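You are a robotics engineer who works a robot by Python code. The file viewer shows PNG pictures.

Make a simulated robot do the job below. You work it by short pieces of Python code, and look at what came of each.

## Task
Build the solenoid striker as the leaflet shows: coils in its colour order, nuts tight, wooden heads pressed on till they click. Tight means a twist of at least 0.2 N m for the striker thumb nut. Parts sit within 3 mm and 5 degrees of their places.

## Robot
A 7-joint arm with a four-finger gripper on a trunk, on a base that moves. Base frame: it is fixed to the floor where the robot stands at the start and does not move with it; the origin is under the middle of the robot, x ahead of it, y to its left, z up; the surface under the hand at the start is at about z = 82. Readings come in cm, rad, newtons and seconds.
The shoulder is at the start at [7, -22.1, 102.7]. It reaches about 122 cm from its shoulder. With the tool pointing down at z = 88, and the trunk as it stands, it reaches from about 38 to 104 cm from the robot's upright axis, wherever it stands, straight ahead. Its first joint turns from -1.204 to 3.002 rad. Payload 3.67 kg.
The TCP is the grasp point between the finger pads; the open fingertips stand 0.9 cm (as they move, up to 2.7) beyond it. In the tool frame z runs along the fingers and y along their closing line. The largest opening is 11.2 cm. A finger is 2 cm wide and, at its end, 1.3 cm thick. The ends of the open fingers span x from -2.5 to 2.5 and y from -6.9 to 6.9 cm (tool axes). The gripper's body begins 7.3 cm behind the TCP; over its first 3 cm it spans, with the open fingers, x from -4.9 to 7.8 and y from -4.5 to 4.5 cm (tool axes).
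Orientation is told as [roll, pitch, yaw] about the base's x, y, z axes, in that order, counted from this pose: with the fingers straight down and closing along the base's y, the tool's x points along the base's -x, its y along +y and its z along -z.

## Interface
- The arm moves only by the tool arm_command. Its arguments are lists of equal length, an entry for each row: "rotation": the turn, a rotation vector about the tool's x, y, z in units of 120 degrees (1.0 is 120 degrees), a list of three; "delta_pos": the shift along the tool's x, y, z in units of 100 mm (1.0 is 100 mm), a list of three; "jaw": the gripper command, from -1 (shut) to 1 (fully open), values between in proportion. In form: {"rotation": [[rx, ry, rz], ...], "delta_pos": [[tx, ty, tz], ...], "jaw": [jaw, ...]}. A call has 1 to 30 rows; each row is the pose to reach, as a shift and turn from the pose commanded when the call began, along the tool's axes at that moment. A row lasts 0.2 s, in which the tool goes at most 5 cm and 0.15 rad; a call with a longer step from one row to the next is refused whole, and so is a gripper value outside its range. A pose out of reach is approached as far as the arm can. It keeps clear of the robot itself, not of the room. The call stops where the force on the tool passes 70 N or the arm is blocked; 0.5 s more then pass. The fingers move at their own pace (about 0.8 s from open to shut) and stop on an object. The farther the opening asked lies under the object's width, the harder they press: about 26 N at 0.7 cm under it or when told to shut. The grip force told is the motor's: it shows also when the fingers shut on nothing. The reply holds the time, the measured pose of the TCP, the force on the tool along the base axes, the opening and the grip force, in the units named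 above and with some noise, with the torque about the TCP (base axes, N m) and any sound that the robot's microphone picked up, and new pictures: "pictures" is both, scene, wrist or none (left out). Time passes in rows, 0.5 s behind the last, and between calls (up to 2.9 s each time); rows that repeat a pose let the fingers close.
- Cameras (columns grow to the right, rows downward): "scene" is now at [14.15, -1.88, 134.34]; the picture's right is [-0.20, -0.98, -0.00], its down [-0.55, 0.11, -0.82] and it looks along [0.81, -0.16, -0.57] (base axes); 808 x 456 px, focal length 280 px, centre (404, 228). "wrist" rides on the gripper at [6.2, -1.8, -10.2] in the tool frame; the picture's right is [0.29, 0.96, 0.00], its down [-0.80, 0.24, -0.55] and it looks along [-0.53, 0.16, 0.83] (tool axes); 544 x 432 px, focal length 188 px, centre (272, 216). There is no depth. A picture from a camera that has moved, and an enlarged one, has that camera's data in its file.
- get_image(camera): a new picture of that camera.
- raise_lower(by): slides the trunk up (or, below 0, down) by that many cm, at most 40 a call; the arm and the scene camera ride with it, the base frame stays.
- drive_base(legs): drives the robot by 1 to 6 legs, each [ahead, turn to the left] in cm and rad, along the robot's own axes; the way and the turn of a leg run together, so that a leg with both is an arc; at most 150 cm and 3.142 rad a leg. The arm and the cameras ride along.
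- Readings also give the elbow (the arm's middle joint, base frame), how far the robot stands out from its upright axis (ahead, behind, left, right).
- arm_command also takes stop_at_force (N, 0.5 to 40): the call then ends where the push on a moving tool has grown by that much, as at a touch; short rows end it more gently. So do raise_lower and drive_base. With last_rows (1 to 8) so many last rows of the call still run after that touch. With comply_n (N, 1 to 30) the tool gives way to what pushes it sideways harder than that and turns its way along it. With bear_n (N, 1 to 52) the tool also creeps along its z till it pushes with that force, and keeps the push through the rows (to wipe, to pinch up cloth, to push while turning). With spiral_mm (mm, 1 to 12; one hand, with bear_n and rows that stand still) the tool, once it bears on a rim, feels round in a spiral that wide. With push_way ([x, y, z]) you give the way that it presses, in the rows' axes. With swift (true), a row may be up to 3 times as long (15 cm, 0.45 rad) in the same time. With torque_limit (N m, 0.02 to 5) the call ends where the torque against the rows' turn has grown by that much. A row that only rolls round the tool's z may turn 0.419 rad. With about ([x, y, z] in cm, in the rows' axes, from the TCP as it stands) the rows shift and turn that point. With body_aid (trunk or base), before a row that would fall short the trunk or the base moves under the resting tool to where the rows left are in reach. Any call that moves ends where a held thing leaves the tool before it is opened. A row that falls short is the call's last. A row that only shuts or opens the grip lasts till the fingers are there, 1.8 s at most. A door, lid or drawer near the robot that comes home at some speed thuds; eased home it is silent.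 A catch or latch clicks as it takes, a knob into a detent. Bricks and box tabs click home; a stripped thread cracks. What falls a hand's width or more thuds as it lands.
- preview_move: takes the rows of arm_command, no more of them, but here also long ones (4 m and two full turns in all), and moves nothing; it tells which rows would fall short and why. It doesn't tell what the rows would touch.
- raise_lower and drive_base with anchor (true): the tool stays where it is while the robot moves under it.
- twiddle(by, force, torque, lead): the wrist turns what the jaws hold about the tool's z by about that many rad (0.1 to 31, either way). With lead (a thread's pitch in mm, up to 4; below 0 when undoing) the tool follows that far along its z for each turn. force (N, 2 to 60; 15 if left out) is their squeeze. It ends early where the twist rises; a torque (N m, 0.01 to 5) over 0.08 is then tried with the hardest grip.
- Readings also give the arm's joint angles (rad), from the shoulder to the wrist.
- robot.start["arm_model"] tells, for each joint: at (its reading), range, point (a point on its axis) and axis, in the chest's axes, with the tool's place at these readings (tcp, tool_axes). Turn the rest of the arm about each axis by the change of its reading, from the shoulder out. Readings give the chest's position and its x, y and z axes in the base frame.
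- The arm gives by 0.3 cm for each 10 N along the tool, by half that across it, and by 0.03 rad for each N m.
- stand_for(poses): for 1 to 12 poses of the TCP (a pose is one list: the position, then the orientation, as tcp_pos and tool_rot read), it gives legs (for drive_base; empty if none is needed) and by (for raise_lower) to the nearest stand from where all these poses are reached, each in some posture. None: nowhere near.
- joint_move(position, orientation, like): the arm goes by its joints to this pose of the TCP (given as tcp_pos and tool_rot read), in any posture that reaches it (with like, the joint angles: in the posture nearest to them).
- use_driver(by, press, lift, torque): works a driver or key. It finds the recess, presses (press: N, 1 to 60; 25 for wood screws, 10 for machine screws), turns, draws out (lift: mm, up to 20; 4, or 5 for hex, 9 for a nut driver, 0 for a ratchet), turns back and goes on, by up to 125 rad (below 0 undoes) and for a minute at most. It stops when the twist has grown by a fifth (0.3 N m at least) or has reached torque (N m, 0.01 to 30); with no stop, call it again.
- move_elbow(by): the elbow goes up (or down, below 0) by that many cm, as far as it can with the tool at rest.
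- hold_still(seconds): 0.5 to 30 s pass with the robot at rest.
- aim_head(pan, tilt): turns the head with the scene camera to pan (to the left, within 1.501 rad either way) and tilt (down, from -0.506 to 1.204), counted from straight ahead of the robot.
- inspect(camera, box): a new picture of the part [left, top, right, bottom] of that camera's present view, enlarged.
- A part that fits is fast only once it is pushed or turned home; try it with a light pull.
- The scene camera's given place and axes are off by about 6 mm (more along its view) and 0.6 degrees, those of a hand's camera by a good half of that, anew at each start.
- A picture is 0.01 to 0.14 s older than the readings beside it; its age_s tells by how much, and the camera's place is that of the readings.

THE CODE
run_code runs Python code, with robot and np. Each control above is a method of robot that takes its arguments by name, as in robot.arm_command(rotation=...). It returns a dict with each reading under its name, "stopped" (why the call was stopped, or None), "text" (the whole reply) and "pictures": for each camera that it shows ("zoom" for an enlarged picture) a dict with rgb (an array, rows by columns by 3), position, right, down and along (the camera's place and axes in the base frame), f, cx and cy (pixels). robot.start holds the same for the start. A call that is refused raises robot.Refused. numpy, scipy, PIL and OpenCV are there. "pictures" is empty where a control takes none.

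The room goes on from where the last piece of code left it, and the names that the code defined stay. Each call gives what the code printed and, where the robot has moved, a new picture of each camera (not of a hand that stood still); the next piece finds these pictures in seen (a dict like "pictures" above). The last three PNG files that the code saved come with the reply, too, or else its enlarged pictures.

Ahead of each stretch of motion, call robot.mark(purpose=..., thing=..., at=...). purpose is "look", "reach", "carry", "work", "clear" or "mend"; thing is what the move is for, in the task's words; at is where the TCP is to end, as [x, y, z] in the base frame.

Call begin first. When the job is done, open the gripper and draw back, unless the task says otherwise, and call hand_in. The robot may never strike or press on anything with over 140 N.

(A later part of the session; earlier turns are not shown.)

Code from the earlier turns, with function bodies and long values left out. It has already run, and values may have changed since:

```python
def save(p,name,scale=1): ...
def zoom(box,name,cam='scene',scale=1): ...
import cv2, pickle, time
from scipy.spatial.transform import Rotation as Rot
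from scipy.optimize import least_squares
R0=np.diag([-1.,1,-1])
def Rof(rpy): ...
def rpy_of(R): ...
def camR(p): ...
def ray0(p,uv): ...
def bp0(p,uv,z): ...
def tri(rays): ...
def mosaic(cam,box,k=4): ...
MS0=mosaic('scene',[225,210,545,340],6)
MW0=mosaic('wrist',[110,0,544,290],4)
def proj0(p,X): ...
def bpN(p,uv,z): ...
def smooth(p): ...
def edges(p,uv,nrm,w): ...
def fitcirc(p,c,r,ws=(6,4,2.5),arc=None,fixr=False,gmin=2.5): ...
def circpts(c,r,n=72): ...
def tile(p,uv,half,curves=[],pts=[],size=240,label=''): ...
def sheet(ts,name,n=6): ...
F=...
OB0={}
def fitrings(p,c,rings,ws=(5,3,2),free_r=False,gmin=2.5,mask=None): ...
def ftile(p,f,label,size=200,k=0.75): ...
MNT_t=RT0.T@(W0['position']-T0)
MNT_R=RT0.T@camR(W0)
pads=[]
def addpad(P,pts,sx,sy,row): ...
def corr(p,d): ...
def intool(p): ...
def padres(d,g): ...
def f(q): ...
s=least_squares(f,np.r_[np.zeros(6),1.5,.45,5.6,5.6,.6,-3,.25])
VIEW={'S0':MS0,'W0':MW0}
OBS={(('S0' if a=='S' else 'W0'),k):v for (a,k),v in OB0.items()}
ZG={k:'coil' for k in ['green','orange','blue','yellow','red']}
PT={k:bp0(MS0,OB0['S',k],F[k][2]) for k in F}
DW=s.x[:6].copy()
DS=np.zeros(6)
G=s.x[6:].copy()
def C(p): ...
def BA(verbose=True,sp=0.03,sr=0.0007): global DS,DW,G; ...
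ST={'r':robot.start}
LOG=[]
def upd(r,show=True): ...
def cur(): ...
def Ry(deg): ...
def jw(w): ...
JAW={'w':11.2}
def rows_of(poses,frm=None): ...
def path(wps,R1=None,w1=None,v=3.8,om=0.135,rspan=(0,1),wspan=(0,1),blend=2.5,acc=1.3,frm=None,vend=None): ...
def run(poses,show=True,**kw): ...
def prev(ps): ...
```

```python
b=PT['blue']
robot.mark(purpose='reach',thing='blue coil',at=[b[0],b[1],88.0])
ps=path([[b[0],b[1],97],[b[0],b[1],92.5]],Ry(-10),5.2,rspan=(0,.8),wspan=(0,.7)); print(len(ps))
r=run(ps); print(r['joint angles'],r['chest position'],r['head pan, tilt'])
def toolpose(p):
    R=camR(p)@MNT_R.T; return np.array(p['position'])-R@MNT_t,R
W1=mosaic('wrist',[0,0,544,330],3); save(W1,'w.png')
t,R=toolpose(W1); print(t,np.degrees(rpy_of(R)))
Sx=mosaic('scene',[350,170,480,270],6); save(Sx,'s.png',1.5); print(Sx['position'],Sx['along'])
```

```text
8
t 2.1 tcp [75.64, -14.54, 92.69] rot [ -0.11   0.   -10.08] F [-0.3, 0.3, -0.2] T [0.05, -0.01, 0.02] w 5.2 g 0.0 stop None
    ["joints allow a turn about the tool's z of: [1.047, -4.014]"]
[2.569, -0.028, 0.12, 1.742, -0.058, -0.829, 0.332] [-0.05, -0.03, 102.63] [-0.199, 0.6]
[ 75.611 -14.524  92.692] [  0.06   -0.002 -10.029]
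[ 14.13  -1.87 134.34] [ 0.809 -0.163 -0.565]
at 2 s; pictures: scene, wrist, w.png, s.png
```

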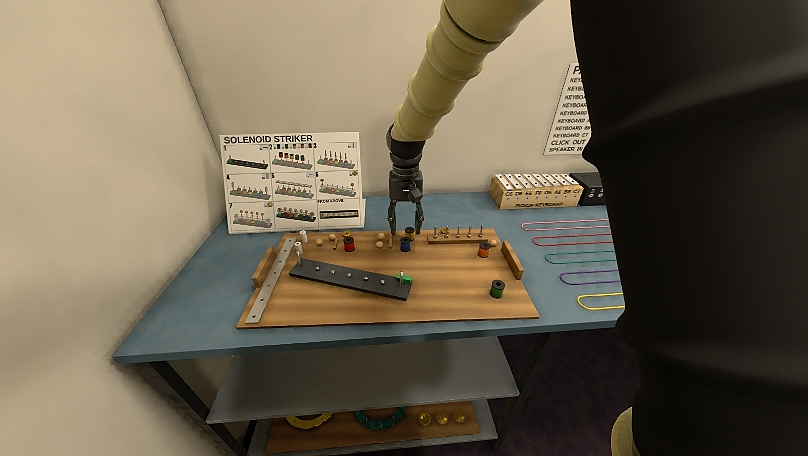

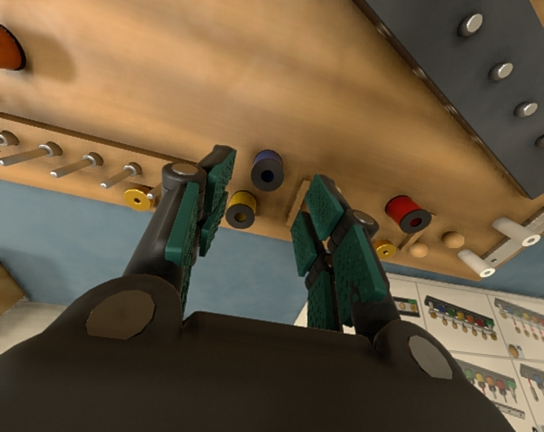

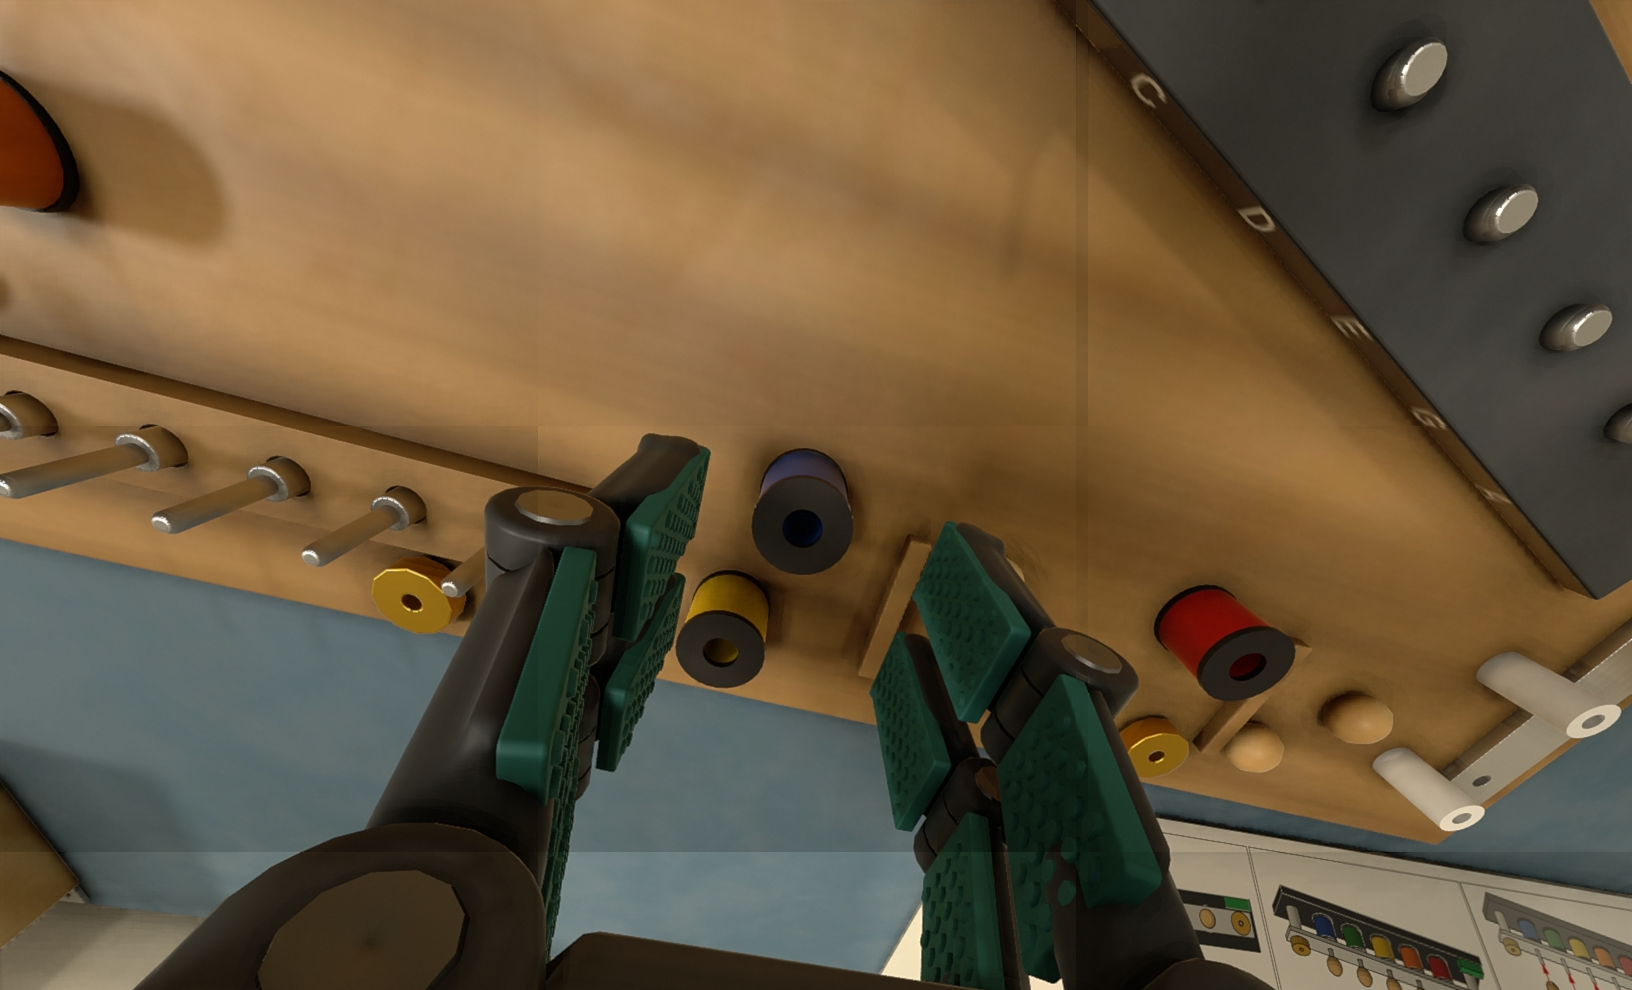

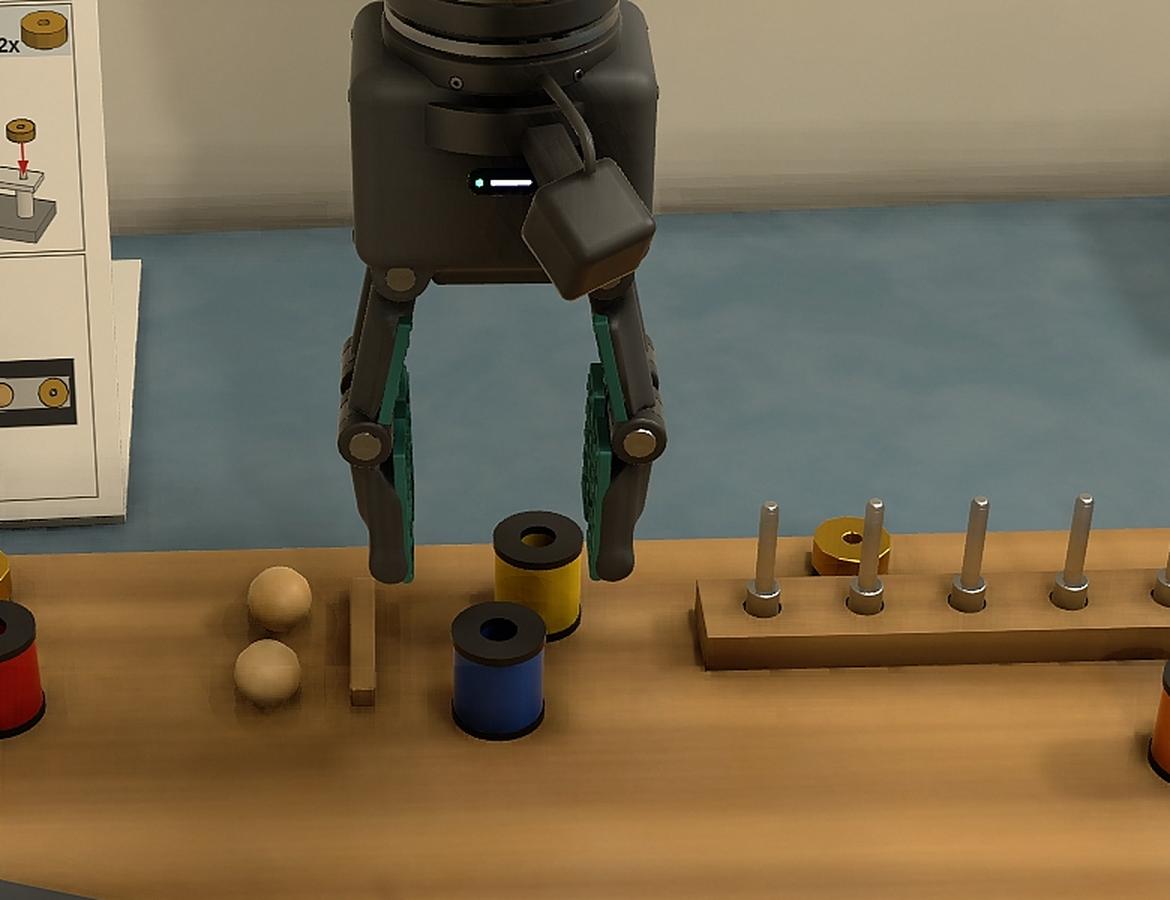

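```python
RING={}
for k in ['green','orange','blue','yellow','red']: RING[k]=[(1.495,0,'far'),(0.59,0,'near')]
for i in range(1,6): RING[f'peg{i}']=[(0.433,0,'all')]
for i in range(1,8): RING[f'h{i}']=[(0.355,0,'all')]
for k in ['nut1','nut2']: RING[k]=[(1.32,0,'all')]
for k in ['sp1','sp2']: RING[k]=[(0.805,0,'far'),(0.35,0,'near')]
def observe(vn,P,names,w0=8,minl=0.55,add=True,off=None):
    pc=C(P); ts=[]; H,W=P['rgb'].shape[:2]; out={}
    if add: VIEW[vn]=P
    for k in names:
        uv=proj0(pc,PT[k])[0]
        if not(0<uv[0]<W and 0<uv[1]<H): continue
        try: f=fitrings(pc,PT[k],RING[k],ws=(w0,w0/2,3,2))
        except Exception as e: print(k,'fail'); continue
        ok=f['inl']>=minl; print(k,'d',(f['c']-PT[k])[:2],'inl %.2f'%f['inl'],'' if ok else 'REJECT'); out[k]=f
        if ok and add: OBS[vn,k]=f['uv']
        ts.append(ftile(pc,f,k))
    if ts: sheet(ts,'fit.png',min(6,len(ts)))
    return out
_=observe('W1',W1,['blue','yellow','red','peg1','peg2','peg3','nut1','nut2','sp1','sp2','h7'])
BA()
for k in ['blue','peg1','peg5','red']: print(k,PT[k])
print([np.linalg.norm(PT[f'peg{i}']-PT[f'peg{i+1}']).round(3) for i in range(1,5)])
def bp_tool(P,uv,axis,val):
    o,d=ray0(C(intool(P)),uv); return o+d*(val-o[axis])/d[axis]
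for uv,y in [((709,449),-2.6),((684,574),-2.6),((947,522),2.6),((914,593),2.6),((901,633),2.6),((871,688),2.6)]: print(bp_tool(W1,uv,1,y))
t,R=toolpose(W1)
for uv in [(410,582),(594,580)]:
    o,d=ray0(C(Sx),np.array(uv)/1.5); o=R.T@(o-t); d=R.T@d; print('scene',o+d*(2.5-o[0])/d[0])
```

```text
blue d [0.067 0.178] inl 1.00 
yellow d [0.102 0.162] inl 0.96 
red d [0.08  0.296] inl 1.00 
peg2 d [ 0.1   -0.042] inl 0.49 REJECT
peg3 d [-0.     0.267] inl 0.90 
nut1 d [0.118 0.303] inl 0.90 
nut2 d [0.116 0.113] inl 0.92 
sp1 d [0.162 0.105] inl 0.54 REJECT
sp2 d [0.186 0.117] inl 0.62 
h7 d [0.109 0.488] inl 1.00 
DW [0.347 0.108 0.295] [0.023 0.432 0.08 ] sd [0.018 0.172 0.256] [0.074 0.078 0.043]
cam in tool [  5.917  -1.495 -10.034]
DS [ 0.15  -0.798 -0.231] [-0.659 -0.208 -0.028] sd [0.159 0.272 0.232]
G [ 1.497  0.418  5.592  5.686 -0.309 -4.062  0.241] pad rms 0.7526942181567458
S0 21 rms 0.30 worst red [-0.908  0.888] 
W0 15 rms 0.17 worst nut2 [0.434 0.449] [ 0.027  0.034 -0.013 -0.026  0.044 -0.006]
W1 8 rms 0.44 worst sp2 [0.982 0.363] [-0.03  -0.03   0.017  0.024 -0.032  0.008]
blue [ 75.738 -14.543  86.986]
peg1 [62.331 -6.271 85.835]
peg5 [70.222  9.431 85.835]
red [78.94   1.183 86.986]
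[np.float64(4.39), np.float64(4.39), np.float64(4.396), np.float64(4.397)]
[ 2.601 -2.6    1.314]
[-0.125 -2.6    1.133]
[2.473 2.6   1.649]
[0.624 2.6   1.712]
[-0.319  2.6    1.383]
[-2.329  2.6    1.731]
scene [2.5   2.691 1.846]
scene [ 2.5   -2.748  1.86 ]
at 2 s; pictures: fit.png
```

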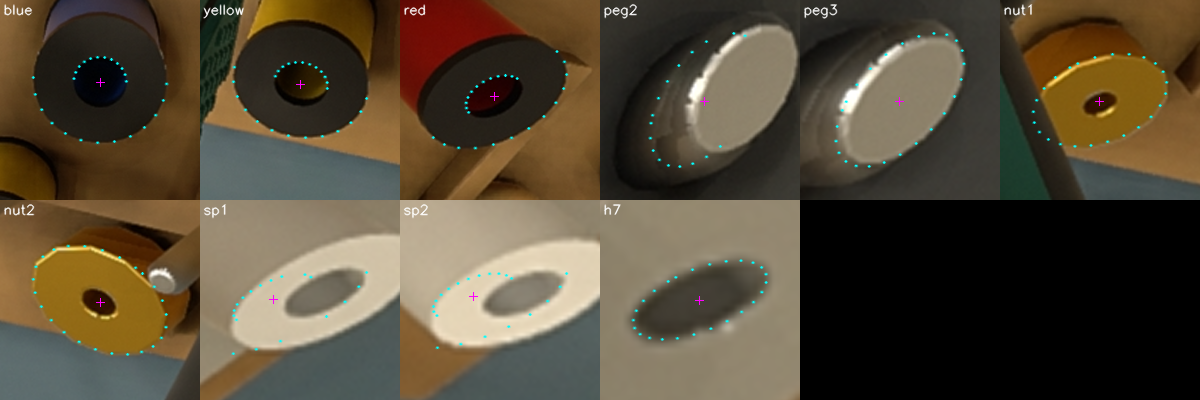

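```python
ZG['sp1']=ZG['sp2']='sp'
OBS['W1','sp1']=np.array([1593,721.]); OBS['W1','sp2']=np.array([1461,818.])
BA(False)
_=observe('W1',W1,['blue','yellow','red','peg1','peg2','peg3','nut1','nut2','sp1','sp2','h7'],w0=5)
BA()
for k in ['blue','peg1','peg5','red','sp1','nut1','h4']: print(k,PT[k])
print([np.linalg.norm(PT[f'peg{i}']-PT[f'peg{i+1}']).round(3) for i in range(1,5)])
```

```text
blue d [0.032 0.065] inl 1.00 
yellow d [0.048 0.057] inl 1.00 
red d [0.04  0.123] inl 1.00 
peg2 d [0.005 0.091] inl 0.90 
peg3 d [-0.008  0.107] inl 0.82 
nut1 d [0.062 0.131] inl 0.96 
nut2 d [0.056 0.045] inl 0.88 
sp1 d [0.071 0.239] inl 1.00 
sp2 d [0.096 0.26 ] inl 1.00 
h7 d [0.074 0.224] inl 1.00 
DW [0.385 0.12  0.293] [0.07  0.265 0.075] sd [0.019 0.171 0.255] [0.072 0.083 0.043]
cam in tool [  5.92   -1.456 -10.042]
DS [ 0.01  -0.77  -0.181] [-0.633 -0.074 -0.088] sd [0.154 0.271 0.234]
G [ 1.497  0.418  5.592  5.684 -0.311 -4.064  0.235] pad rms 0.7350114781257852
S0 21 rms 0.09 worst nut2 [ 0.191 -0.124] 
W0 15 rms 0.11 worst nut2 [0.185 0.331] [ 0.039  0.04  -0.018 -0.03   0.06  -0.009]
W1 10 rms 0.10 worst nut2 [-0.009 -0.222] [-0.043 -0.034  0.023  0.032 -0.059 -0.   ]
blue [ 75.711 -14.585  87.034]
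peg1 [62.353 -6.304 85.811]
peg5 [70.245  9.363 85.811]
red [78.904  1.075 87.034]
sp1 [79.692 14.873 87.151]
nut1 [84.903  1.637 85.11 ]
h4 [72.111 20.296 84.331]
[np.float64(4.387), np.float64(4.382), np.float64(4.386), np.float64(4.387)]
at 2 s; pictures: fit.png
```

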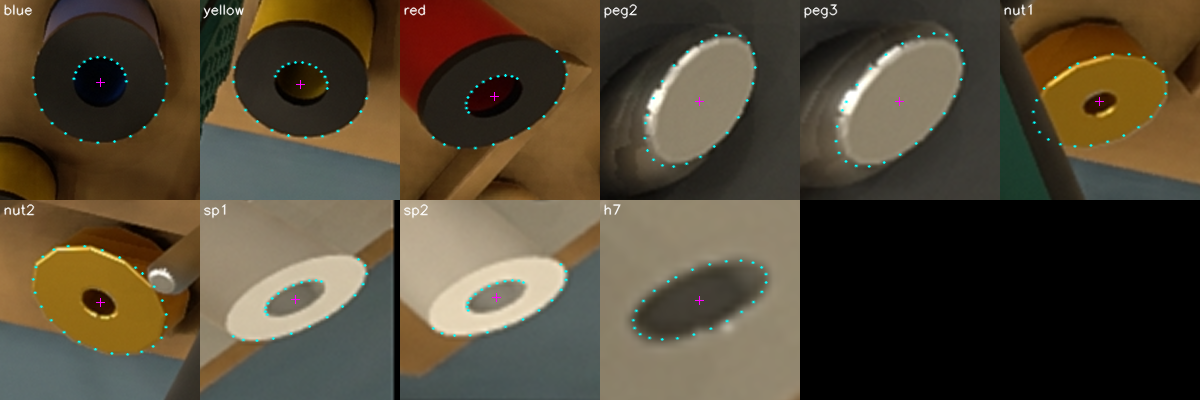

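```python
def Cv(P): return corr(P,DW+P.get('dv',0)) if P['cam']=='wrist' else corr(P,DS)
BA(False,sp=0.08,sr=0.002)
def tri2(*a):
    X,e=tri([ray0(Cv(P),uv) for P,uv in a]); return X,np.round(e,3)
def scan_dz(P,c,r,arc,dzs):
    pc=Cv(P); o=pc['position']; az=np.arctan2(c[1]-o[1],c[0]-o[0]); m,h={'all':(0,3.1),'far':(0,1.2),'near':(np.pi,1.2)}[arc]; a=az+m+np.linspace(-h,h,40); im=smooth(P); V=[]
    for dz in dzs:
        uv=proj0(pc,c+np.c_[r*np.cos(a),r*np.sin(a),0*a+dz])-.5
        V.append(cv2.remap(im,uv[None,:,0].astype(np.float32),uv[None,:,1].astype(np.float32),cv2.INTER_LINEAR)[0])
    g=np.linalg.norm(np.gradient(np.array(V),axis=0),axis=2).mean(1)
    pk=[i for i in range(1,len(g)-1) if g[i]>g[i-1] and g[i]>=g[i+1] and g[i]>.3*g.max()]
    return [(round(dzs[i],2),round(float(g[i]),1)) for i in pk]
for k in ['blue','green','red']: print(k,scan_dz(MS0,PT[k],1.495,'near',np.arange(-4,0.1,.02)))
print('sp',scan_dz(MS0,PT['sp2'],.805,'near',np.arange(-4,0.1,.02)))
print('nut',scan_dz(W1,PT['nut1'],1.32,'near',np.arange(-2,0.1,.02)))
for k in ['peg1','peg3']: print(k,scan_dz(MS0,PT[k],.54,'near',np.arange(-1.5,0.1,.02)))
print('postA top',tri2((MS0,(1058.5,368)),(MW0,(1076,535))),'postB top',tri2((MS0,(436,248)),(MW0,(1383,982))))
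print('base corners',tri2((MS0,(1086,531)),(MW0,(1053,399))),tri2((MS0,(382,377)),(MW0,(1373,900))),tri2((MS0,(459,289)),(MW0,(1256,964))))
print('terminal',tri2((MS0,(1030,402)),(MW0,(1007,585))),tri2((MS0,(1115,417)),(MW0,(949,514))))
for a,b,c in [((1263,96),(532,863),(449,589)),((1333,94.5),(454,833),(311,557)),((1403,93),(370,801),(161,524)),((1473,91.5),(281,767),(8,488))]: print('plunger',tri2((MS0,a),(MW0,b),(W1,c)))
print('balls',tri2((MS0,(928,209)),(MW0,(864,897))),tri2((MS0,(936,159)),(MW0,(816,949))),tri2((MS0,(567,197)),(W1,(1362,718))),tri2((MS0,(642,163)),(W1,(1255,747))))
print('tray corner',tri2((MS0,(357,141)),(W1,(1439,843))))
```

```text
blue [(np.float64(-3.28), 17.5), (np.float64(-2.9), 8.3), (np.float64(-0.28), 11.6), (np.float64(0.0), 7.3)]
green [(np.float64(-3.28), 24.9), (np.float64(-0.3), 11.8), (np.float64(-0.02), 14.1)]
red [(np.float64(-3.28), 24.5), (np.float64(-2.94), 8.6), (np.float64(-0.28), 11.3), (np.float64(0.0), 9.1)]
sp [(np.float64(-3.38), 8.1), (np.float64(0.0), 11.6)]
nut [(np.float64(-1.12), 6.4), (np.float64(-0.94), 6.2), (np.float64(0.02), 14.2)]
peg1 [(np.float64(-0.66), 12.2), (np.float64(-0.38), 6.6)]
peg3 [(np.float64(-0.66), 12.1), (np.float64(-0.26), 5.5), (np.float64(-0.08), 4.0)]
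postA top (array([ 60.235, -10.498,  90.28 ]), array([0.002, 0.002])) postB top (array([72.236, 13.42 , 90.263]), array([0.006, 0.006]))
base corners (array([ 56.781, -10.843,  84.972]), array([0.041, 0.041])) (array([70.613, 16.517, 85.048]), array([0.007, 0.007])) (array([75.704, 13.857, 85.115]), array([0.01, 0.01]))
terminal (array([62.487, -9.747, 86.423]), array([0.003, 0.003])) (array([ 60.989, -12.948,  86.411]), array([0.027, 0.027]))
plunger (array([ 77.591, -23.869,  89.222]), array([0.06 , 0.061, 0.001]))
plunger (array([ 77.032, -27.163,  89.253]), array([0.038, 0.039, 0.012]))
plunger (array([ 76.515, -30.508,  89.256]), array([0.032, 0.035, 0.004]))
plunger (array([ 76.061, -33.889,  89.15 ]), array([0.054, 0.039, 0.048]))
balls (array([77.951, -7.516, 84.61 ]), array([0.012, 0.012])) (array([81.759, -8.43 , 84.645]), array([0.05, 0.05])) (array([82.142,  9.511, 84.746]), array([0.007, 0.007])) (array([84.222,  5.977, 84.737]), array([0.004, 0.004]))
tray corner (array([90.434, 20.572, 83.715]), array([0.008, 0.008]))
at 2 s; pictures: none, as the robot has not moved
```

```python
def truetool(P):
    a=Cv(P); b=C(intool(P)); R=camR(a)@camR(b).T; return a['position']-R@b['position'],R
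t,R=truetool(W1); EO=t-cur()[0]; print(t,np.degrees(rpy_of(R)),EO)
b=PT['blue']; tgt=np.array([b[0],b[1],87.15])-EO
ps=path([tgt],Ry(-10),4.6); ps+=[(tgt,Ry(-10),2.0)]
r=run(ps)
W2=mosaic('wrist',[190,130,380,290],5); save(W2,'w.png')
print(toolpose(W2)[0],tgt)
```

```text
[ 75.589 -14.596  92.638] [ -0.011   0.033 -10.065] [-0.051 -0.056 -0.052]
t 4.2 tcp [75.85, -14.84, 87.04] rot [ -0.11   0.11 -10.08] F [-0.4, -0.3, 0.3] T [-0.02, 0.02, 0.05] w 2.59 g 17.4 stop None
    ["joints allow a turn about the tool's z of: [1.047, -4.014]"]
[ 75.847 -14.749  87.165] [ 75.742 -14.546  87.202]
at 4 s; pictures: scene, wrist, w.png
```

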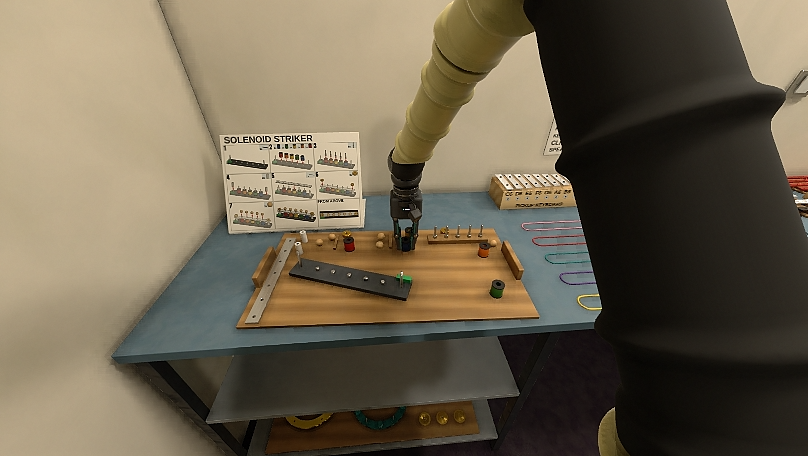

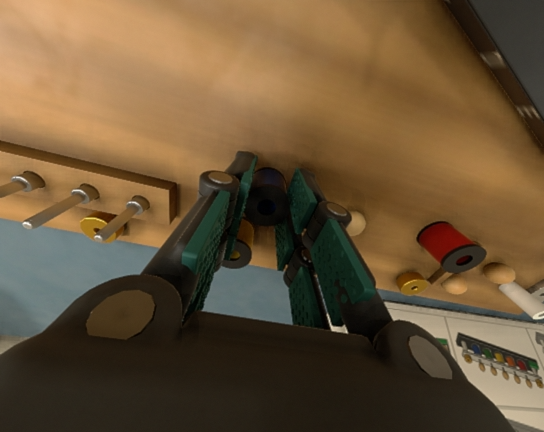

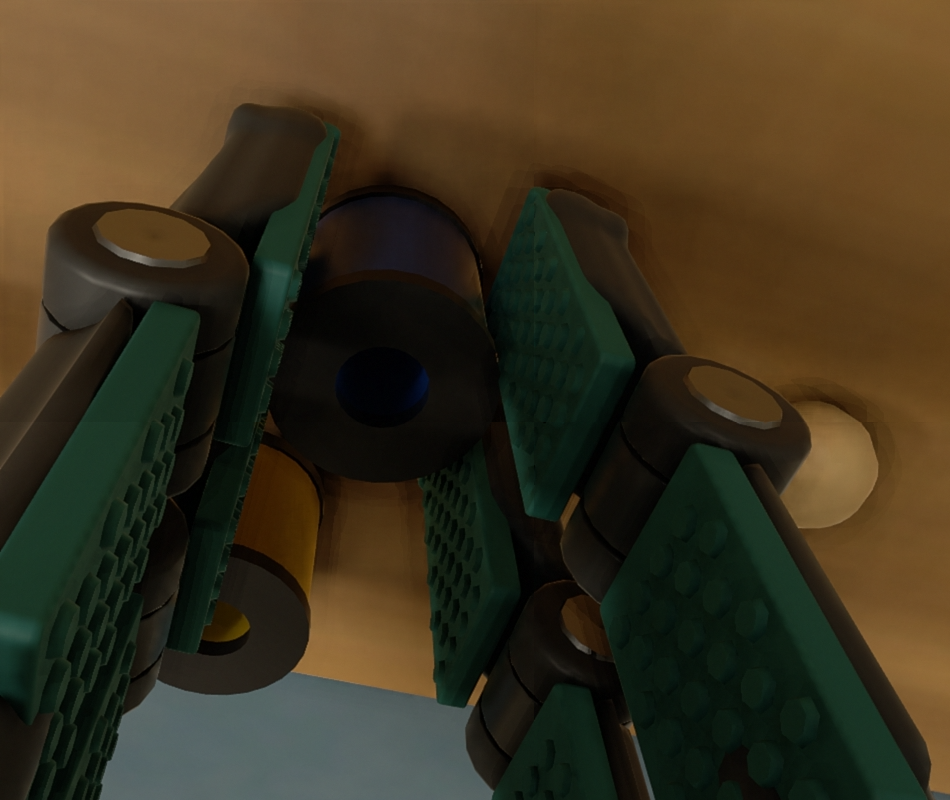

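```python
def held_cam(P):
    """camera in an upright frame riding with the tool (as base axes at yaw 0, origin at the TCP)"""
    b=C(intool(P)); R=R0@camR(b); q=dict(P); q.update(position=R0@b['position'],right=R[:,0],down=R[:,1],along=R[:,2]); return q
def bright(P,g=0.55):
    q={k:v for k,v in P.items() if k!='_s'}; q['rgb']=(255*(P['rgb']/255.)**g).astype(np.uint8); return q
hc=held_cam(bright(W2)); f=fitrings(hc,[0,0,-0.1],[(1.495,0,(0,.9)),(0.59,0,'near')],ws=(12,6,3,2),gmin=1)
print(f['c'],f['inl']); ts=[ftile(hc,f,'top',400,1.2)]
f2=fitrings(hc,f['c'],[(1.495,0,(0,.9)),(0.59,0,'near')],ws=(3,2),gmin=1,free_r=True); print(f2['c'],f2['rs'])
f3=fitrings(hc,f['c']-[0,0,3.3],[(1.495,0,(np.pi,.9))],ws=(12,6,3,2),gmin=1); print(f3['c'],f3['inl']); ts.append(ftile(hc,f3,'bot',400,1.2))
W2b=mosaic('wrist',[380,190,544,320],4)
_=observe('W2',W2b,['red','nut1'],w0=10)
sheet(ts,'h.png',2)
BA(sp=0.08,sr=0.002); t,R=truetool(W2b); print(t,np.degrees(rpy_of(R)))
```

```text
[-0.007  0.011 -0.1  ] 1.0
[-0.009  0.008 -0.1  ] [1.487 0.585]
[ 0.038  0.086 -3.4  ] 0.6428571428571429
red d [ 0.022 -0.01 ] inl 1.00 
nut1 d [ 0.057 -0.008] inl 0.98 
DW [0.396 0.126 0.284] [0.115 0.218 0.088] sd [0.023 0.171 0.255] [0.091 0.103 0.044]
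cam in tool [  5.923  -1.445 -10.053]
DS [-0.092 -0.737 -0.122] [-0.611  0.032 -0.095] sd [0.179 0.276 0.329]
G [ 1.498  0.419  5.599  5.689 -0.304 -4.064  0.233] pad rms 0.7416847614545456
S0 21 rms 0.06 worst peg5 [0.038 0.14 ] 
W0 15 rms 0.06 worst peg2 [-0.073  0.143] [ 0.043  0.042 -0.016 -0.033  0.048 -0.02 ]
W1 10 rms 0.07 worst nut1 [-0.075  0.178] [-0.071 -0.043  0.02   0.043 -0.077  0.005]
W2 2 rms 0.10 worst nut1 [ 0.064 -0.151] [ 0.02  -0.002  0.006  0.021  0.014 -0.009]
[ 75.843 -14.727  87.156] [  0.108   0.107 -10.066]
at 4 s; pictures: fit.png, h.png
```

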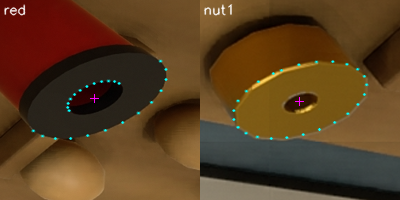

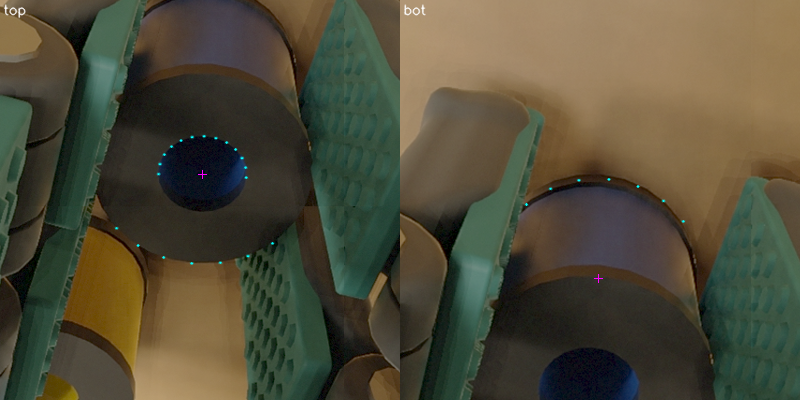

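```python
# track the commanded pose
c1=np.array([75.684,-14.698,92.5]); CMD=[c1+(tgt-np.array(LOG[0]['tcp_pos'])),Ry(-10)]; print(CMD[0])
def meas(): return np.array(ST['r']['tcp_pos'],float),Rof(ST['r']['tool_rot'])
def cur(): return CMD[0].copy(),CMD[1].copy()
def run(poses,show=True,**kw):
    kw.setdefault('pictures','none'); assert len(poses)<=30,len(poses)
    r=robot.arm_command(**rows_of(poses),**kw); upd(r,show)
    if r['stopped'] or any(k in kw for k in ('bear_n','comply_n')): CMD[:]=meas(); print('   cmd reset')
    else: CMD[:]=[np.array(poses[-1][0],float),poses[-1][1]]
    JAW['w']=poses[-1][2]; return r
def upd(r,show=True):
    ST['r']=r; LOG.append({k:v for k,v in r.items() if k!='pictures'})
    if show:
        print('t',r['clock'],'tcp',r['tcp_pos'],'rot',np.degrees(r['tool_rot']).round(2),'F',r['ft_force'],'T',r['torque'],'w',r['width'],'g',r['gripper_force'],'stop',r['stopped'])
        known=('clock','tcp_pos','tool_rot','ft_force','torque:','width','gripper_force','joint angles','elbow','trunk travel','robot x','stands out','chest','head pan','joints allow')
        ex=[l for l in r['text'].split('\n') if not l.startswith(known)]
        if ex: print('   ',ex)
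    return r
ax=PT['peg5']-PT['peg1']; YR=np.degrees(np.arctan2(ax[1],ax[0])); print(YR)
p=PT['peg5']; c=cur()[0]
robot.mark(purpose='carry',thing='blue coil',at=[p[0],p[1],88.55])
ps=path([[c[0],c[1],93],[p[0],p[1],93.5],[p[0],p[1],90.1]],Ry(YR),rspan=(.12,.85)); print(len(ps))
r=run(ps); print(r['joint angles'],CMD[0])
W3=mosaic('wrist',[90,0,450,284],4); save(W3,'w.png'); print(toolpose(W3)[0])
```

```text
[ 75.786 -14.704  87.012]
63.221214821311776
15
t 7.6 tcp [70.11, 9.08, 89.89] rot [ 0.06 -0.23 63.14] F [0.0, 0.2, -0.7] T [0.0, 0.0, -0.03] w 2.59 g 15.4 stop None
[2.475, -0.082, 0.559, 1.712, -0.37, -0.841, -0.354] [70.234  9.299 90.1  ]
[70.119  9.225 90.116]
at 8 s; pictures: scene, wrist, w.png
```

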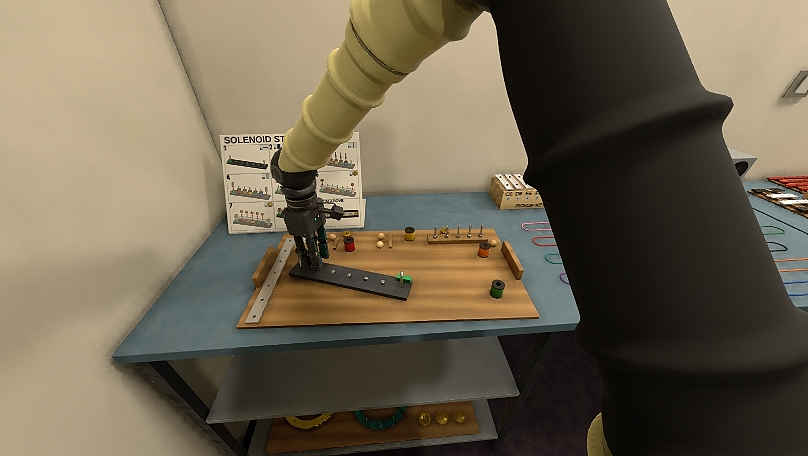

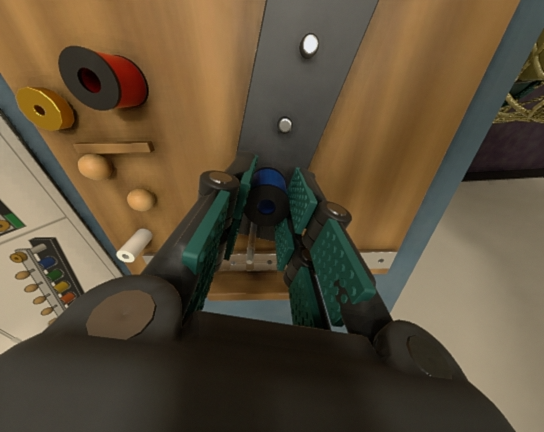

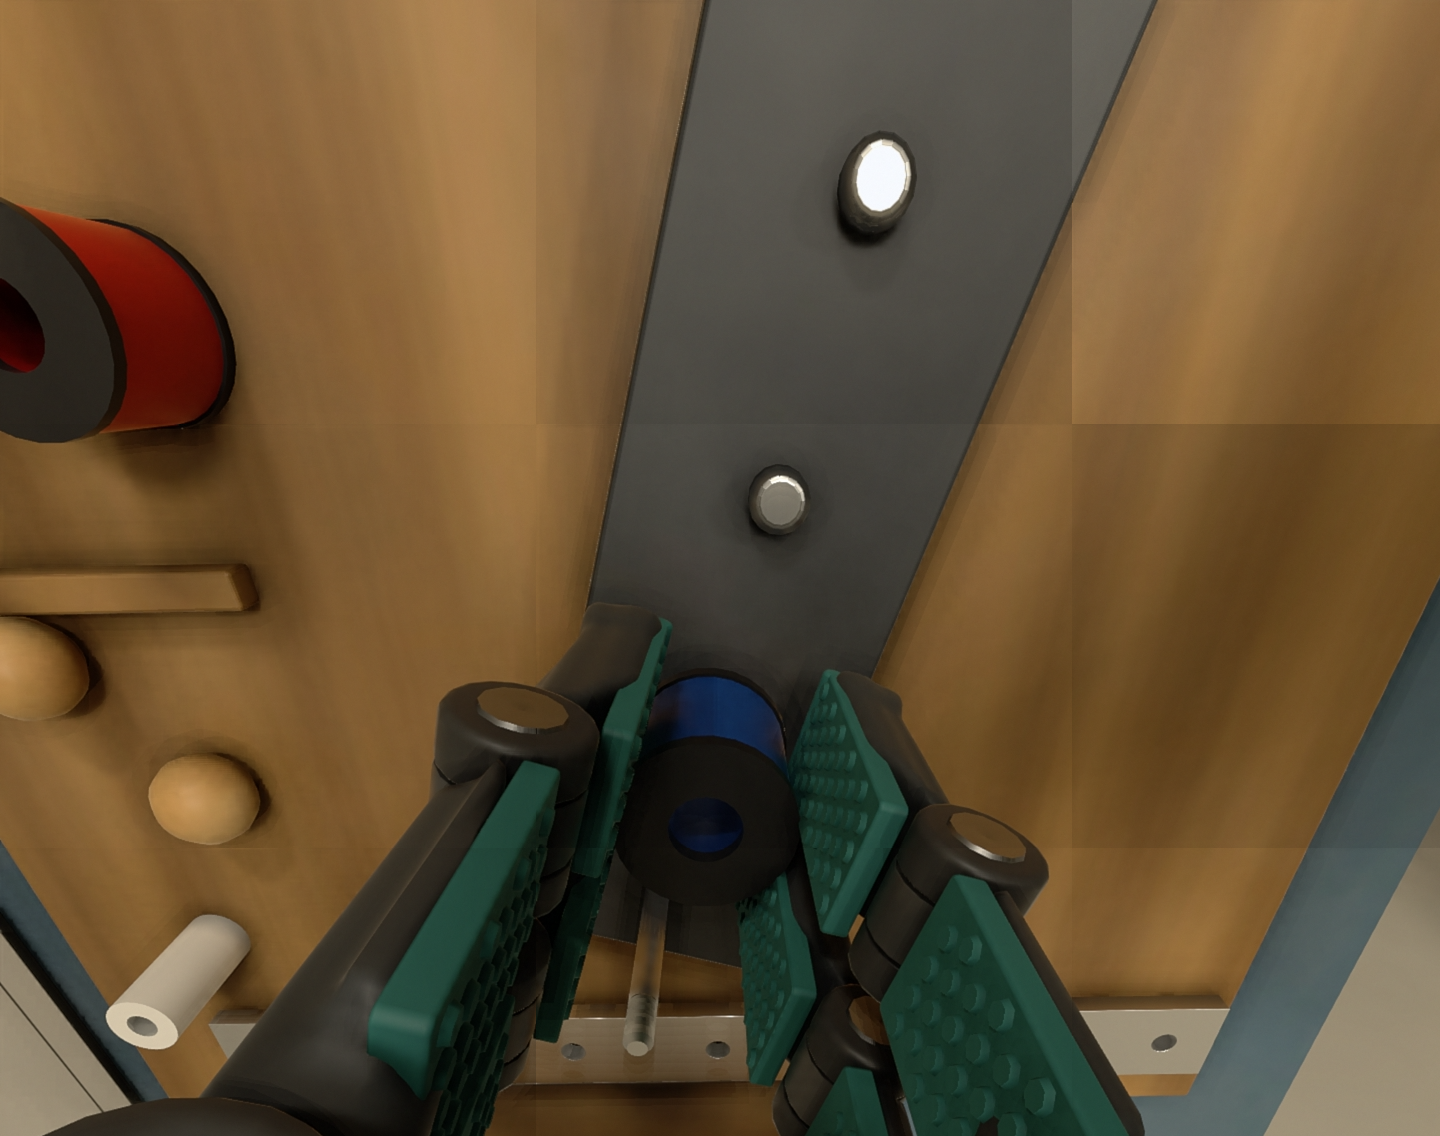

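```python
PT['postA']=np.array([60.235,-10.498,90.27]); PT['postB']=np.array([72.236,13.42,90.27]); ZG['postA']=ZG['postB']='post'
RING['postA']=RING['postB']=[(0.21,0,'far')]
OBS['S0','postA']=np.array([1058.5,368]); OBS['W0','postA']=np.array([1076,535.]); OBS['S0','postB']=np.array([436,248.]); OBS['W0','postB']=np.array([1383,982.])
_=observe('W3',W3,['peg3','peg4','red','sp2','h1','h4','h5'],w0=10,minl=.4)
OBS['W3','postB']=np.array([637.5,1048])
BA(sp=0.08,sr=0.002); t,R=truetool(W3); print(t,np.degrees(rpy_of(R)),PT['peg5'])
```

```text
peg3 d [-0.08  -0.068] inl 0.80 
peg4 d [-0.119  0.024] inl 1.00 
sp2 d [-0.102  0.047] inl 1.00 
h1 d [-0.172  0.071] inl 1.00 
h4 d [-0.133  0.066] inl 1.00 
h5 d [-0.127  0.055] inl 1.00 
DW [0.405 0.119 0.265] [0.029 0.171 0.07 ] sd [0.02  0.169 0.253] [0.083 0.088 0.043]
cam in tool [  5.941  -1.441 -10.065]
DS [-0.032 -0.834 -0.122] [-0.651 -0.017 -0.121] sd [0.139 0.265 0.255]
G [ 1.5    0.419  5.6    5.695 -0.323 -4.076  0.232] pad rms 0.7822076377262018
S0 23 rms 0.17 worst postB [-0.422 -0.592] 
W0 17 rms 0.25 worst postB [-0.006  1.002] [ 0.034  0.057 -0.036  0.006  0.115 -0.035]
W1 10 rms 0.14 worst sp2 [-0.09  -0.353] [-0.059 -0.029 -0.01   0.076 -0.038 -0.026]
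W2 2 rms 0.15 worst nut1 [ 0.042 -0.226] [ 0.045  0.004 -0.017  0.027  0.037 -0.006]
W3 7 rms 0.58 worst postB [ 0.769 -1.314] [-0.017 -0.065  0.056 -0.132 -0.177  0.026]
[70.171  9.215 90.048] [ 0.036 -0.464 63.184] [70.212  9.29  85.89 ]
at 8 s; pictures: fit.png
```

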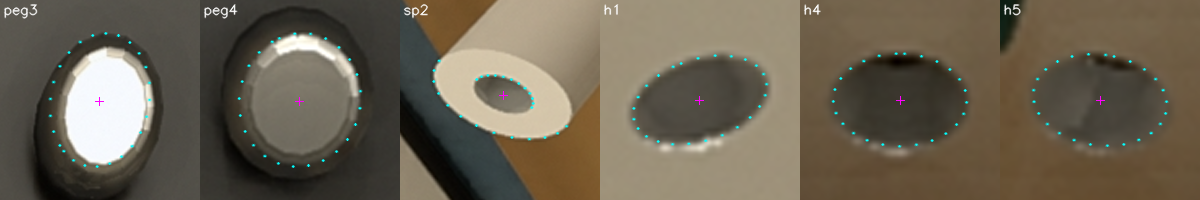

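```python
pc=Cv(W3); ts=[]
for k,uv in [('peg3',(882,177)),('peg4',(781,502))]:
    f=fitcirc(pc,bp0(pc,uv,PT[k][2]),0.40,ws=(2.5,2,1.5)); print(f['c'],f['r'],f['inl']); OBS['W3',k]=f['uv']
    cu=proj0(pc,circpts(f['c'],f['r'],30)); ts.append(tile(pc,f['uv'],60,[cu],[f['uv']],label=k,size=300))
for P,uv in [(MS0,(436,248)),(MW0,(1383,982)),(W3,(637.5,1048)),(MS0,(1058.5,368)),(MW0,(1076,535))]: ts.append(tile(P,uv,20,[],[uv],size=300))
sheet(ts,'fit.png',4)
for v in ['S0','W0']: OBS.pop((v,'postB'))
OBS.pop(('W3','postB'))
BA(sp=0.08,sr=0.002); t,R=truetool(W3); print(t,np.degrees(rpy_of(R)),PT['peg5'])
hc=held_cam(bright(W3)); f=fitrings(hc,[0,0,-0.1],[(1.49,0,(0,.9)),(0.587,0,'near')],ws=(6,3,2),gmin=1); print(f['c'],f['inl'])
f3=fitrings(hc,[0,0,-3.4],[(1.49,0,(np.pi,.9))],ws=(4,3,2),gmin=1); print(f3['c'],f3['inl'])
```

```text
[66.224  1.493 85.89 ] 0.3805945987240315 1.0
[68.209  5.396 85.89 ] 0.415679559327257 1.0
DW [0.391 0.114 0.278] [0.093 0.24  0.076] sd [0.02  0.17  0.254] [0.083 0.086 0.043]
cam in tool [  5.934  -1.454 -10.051]
DS [-0.012 -0.777 -0.112] [-0.642 -0.023 -0.11 ] sd [0.139 0.265 0.251]
G [ 1.5    0.419  5.608  5.699 -0.29  -4.054  0.234] pad rms 0.7380687295831555
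S0 22 rms 0.08 worst peg3 [0.24  0.022] 
W0 16 rms 0.09 worst peg4 [0.046 0.227] [ 0.045  0.032 -0.027 -0.022  0.063 -0.032]
W1 10 rms 0.08 worst nut1 [-0.078  0.177] [-0.069 -0.057 -0.009  0.059 -0.058 -0.017]
W2 2 rms 0.11 worst nut1 [ 0.039 -0.17 ] [ 0.037 -0.014 -0.011  0.029  0.03  -0.015]
W3 6 rms 0.14 worst peg4 [ 0.151 -0.257] [-0.066 -0.016  0.026 -0.018 -0.058 -0.013]
[70.197  9.216 90.088] [ 0.077 -0.332 63.282] [70.18   9.28  85.859]
[-0.017  0.004 -0.1  ] 1.0
[-0.009 -0.002 -3.4  ] 1.0
at 8 s; pictures: fit.png
```

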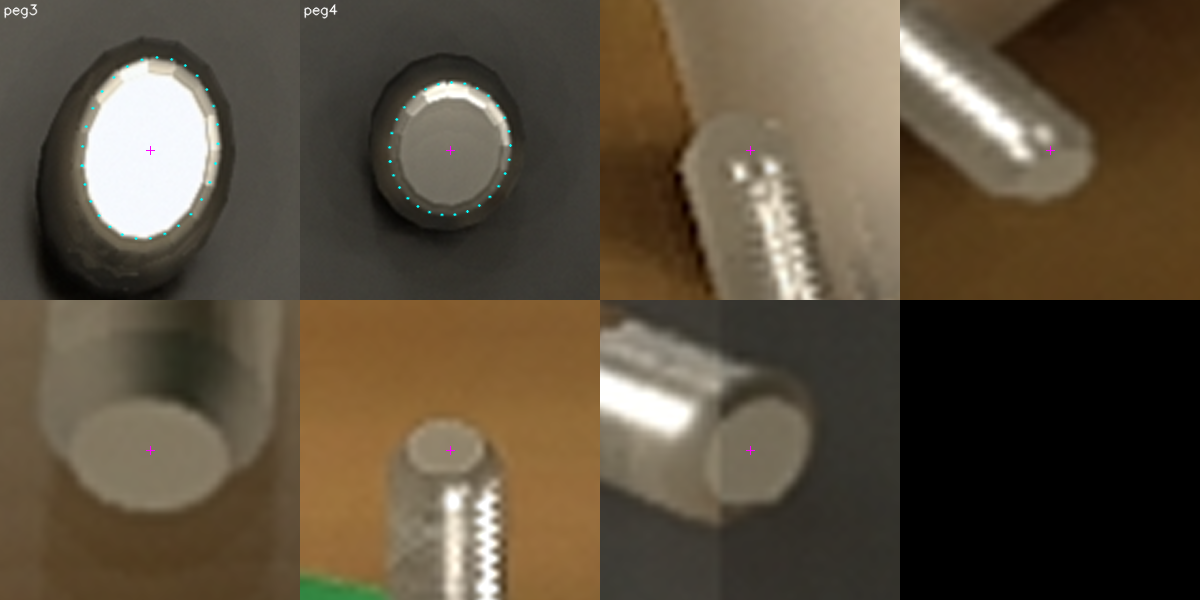

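```python
OBS['W3','postB']=np.array([637.5,1048.6]); OBS['S0','postB']=np.array([434.2,246.]); OBS['W0','postB']=np.array([1382.3,984.])
OBS['S0','postA']=np.array([1057.9,367.6]); OBS['W0','postA']=np.array([1077,535.])
BA(sp=0.08,sr=0.002); print(PT['postA'],PT['postB'])
ZB=PT['blue'][2]-3.3+1.4; print('base top',ZB)
def aim(P,hp,goal):
    """commanded TCP that brings the held point hp (upright tool frame) to goal, from the view P"""
    t,R=truetool(P); now=t+R@R0.T@np.array(hp); d=np.array(goal)-now; print('now',now,'shift',d); return cur()[0]+d
def down(tg,step=0.35,w=None,first=None):
    c,R=cur(); w=JAW['w'] if w is None else w; n=max(2,int(np.ceil(abs(tg[2]-c[2])/step))); out=[]
    for i in range(1,n+1):
        q=c+(tg-c)*i/n; q[:2]=c[:2]+(tg-c)[:2]*min(1,i/(first or 1)); out.append((q,R,w))
    return out
p=PT['peg5']; tg=aim(W3,[-.01,0,-3.4],[p[0],p[1],ZB-0.15])
r=run(down(tg),stop_at_force=4)
W4=mosaic('wrist',[180,60,316,276],4); save(W4,'w.png'); print(toolpose(W4)[0])
zoom([285,235,345,290],'s.png')
```

```text
DW [0.391 0.112 0.274] [0.068 0.241 0.072] sd [0.019 0.169 0.253] [0.081 0.085 0.043]
cam in tool [  5.938  -1.455 -10.054]
DS [-0.013 -0.765 -0.117] [-0.629 -0.026 -0.107] sd [0.138 0.265 0.251]
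G [ 1.5    0.419  5.607  5.7   -0.297 -4.058  0.234] pad rms 0.7405482061232919
S0 23 rms 0.10 worst postA [0.013 0.241] 
W0 17 rms 0.16 worst postB [0.442 0.633] [ 0.046  0.032 -0.033 -0.021  0.066 -0.03 ]
W1 10 rms 0.09 worst nut1 [-0.104  0.183] [-0.063 -0.048 -0.011  0.077 -0.06  -0.017]
W2 2 rms 0.12 worst nut1 [ 0.048 -0.179] [ 0.039 -0.012 -0.011  0.029  0.031 -0.015]
W3 7 rms 0.16 worst postB [-0.08  -0.367] [-0.065 -0.027  0.03  -0.049 -0.059 -0.012]
[ 60.205 -10.505  90.355] [72.293 13.439 90.355]
base top 85.18400527010478
now [70.196  9.227 86.681] shift [-0.014  0.06  -1.647]
t 8.9 tcp [70.19, 9.21, 88.41] rot [ 0.23 -0.23 63.2 ] F [0.0, 0.3, -0.1] T [0.0, -0.04, 0.02] w 2.59 g 15.5 stop None
[70.108  9.317 88.384]
at 9 s; pictures: scene, wrist, w.png, s.png
```

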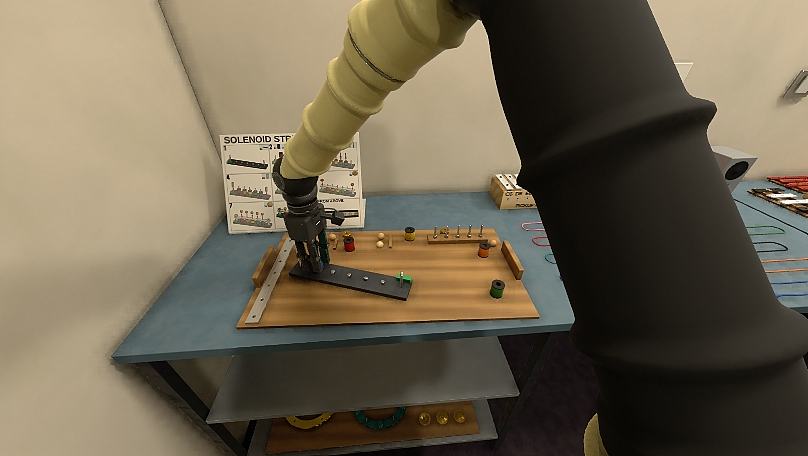

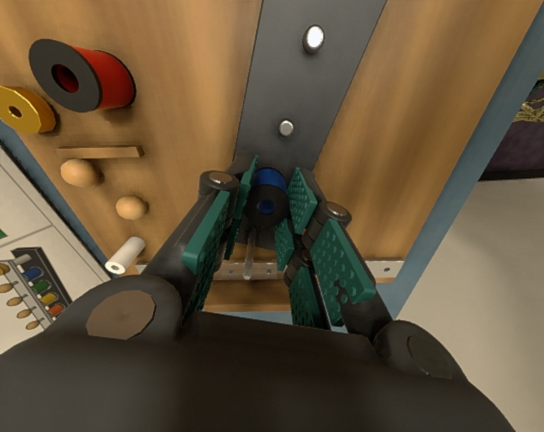

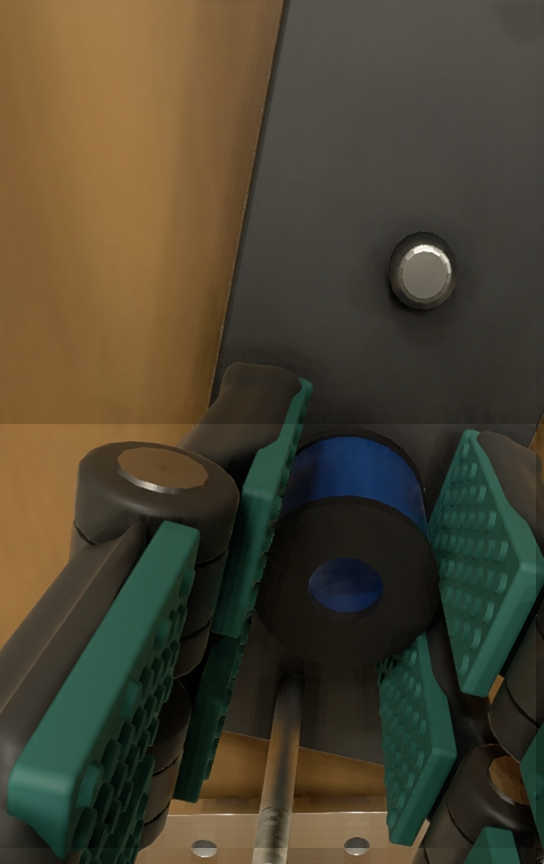

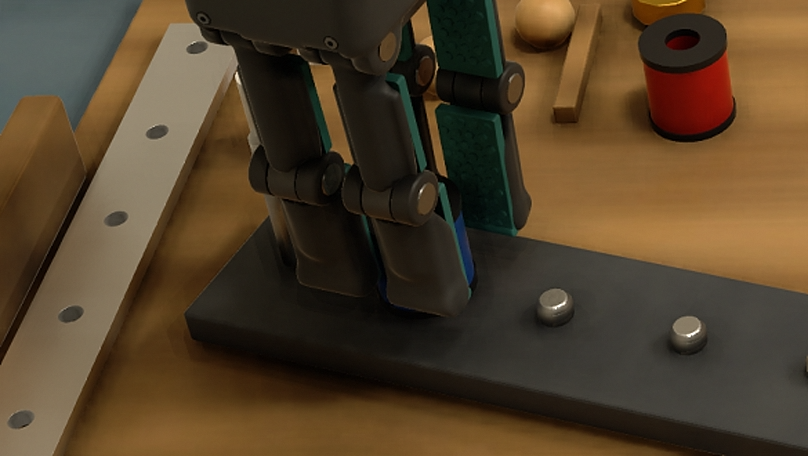

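```python
hc=held_cam(bright(W4)); f=fitrings(hc,[0,0,-0.1],[(1.49,0,(0,.9)),(0.587,0,'near')],ws=(6,3,2),gmin=1); print(f['c'],f['inl'])
c=cur()[0]; r=run(down(c-[0,0,0.4],step=.13),stop_at_force=3)
W4=mosaic('wrist',[180,100,316,270],4); print(toolpose(W4)[0])
hc=held_cam(bright(W4)); f=fitrings(hc,[0,0,-0.1],[(1.49,0,(0,.9)),(0.587,0,'near')],ws=(6,3,2),gmin=1); print(f['c'],f['inl'])
```

```text
[-0.014 -0.    -0.1  ] 0.9743589743589743
t 9.9 tcp [70.19, 9.21, 88.4] rot [ 0.06 -0.34 63.2 ] F [-0.1, 0.9, 0.1] T [0.04, 0.03, 0.0] w 2.59 g 14.8 stop stopped in row 2: the force on the tool changed by as much as was asked; the commanded pose now lies on the row's line, as far along as the tool got
    ["stopped in row 2: the force on the tool changed by as much as was asked; the commanded pose now lies on the row's line, as far along as the tool got"]
   cmd reset
[70.113  9.316 88.363]
[-0.013 -0.002 -0.1  ] 0.9487179487179487
at 10 s; pictures: scene, wrist, 095_zoom.png, 096_zoom.png, 097_zoom.png
```

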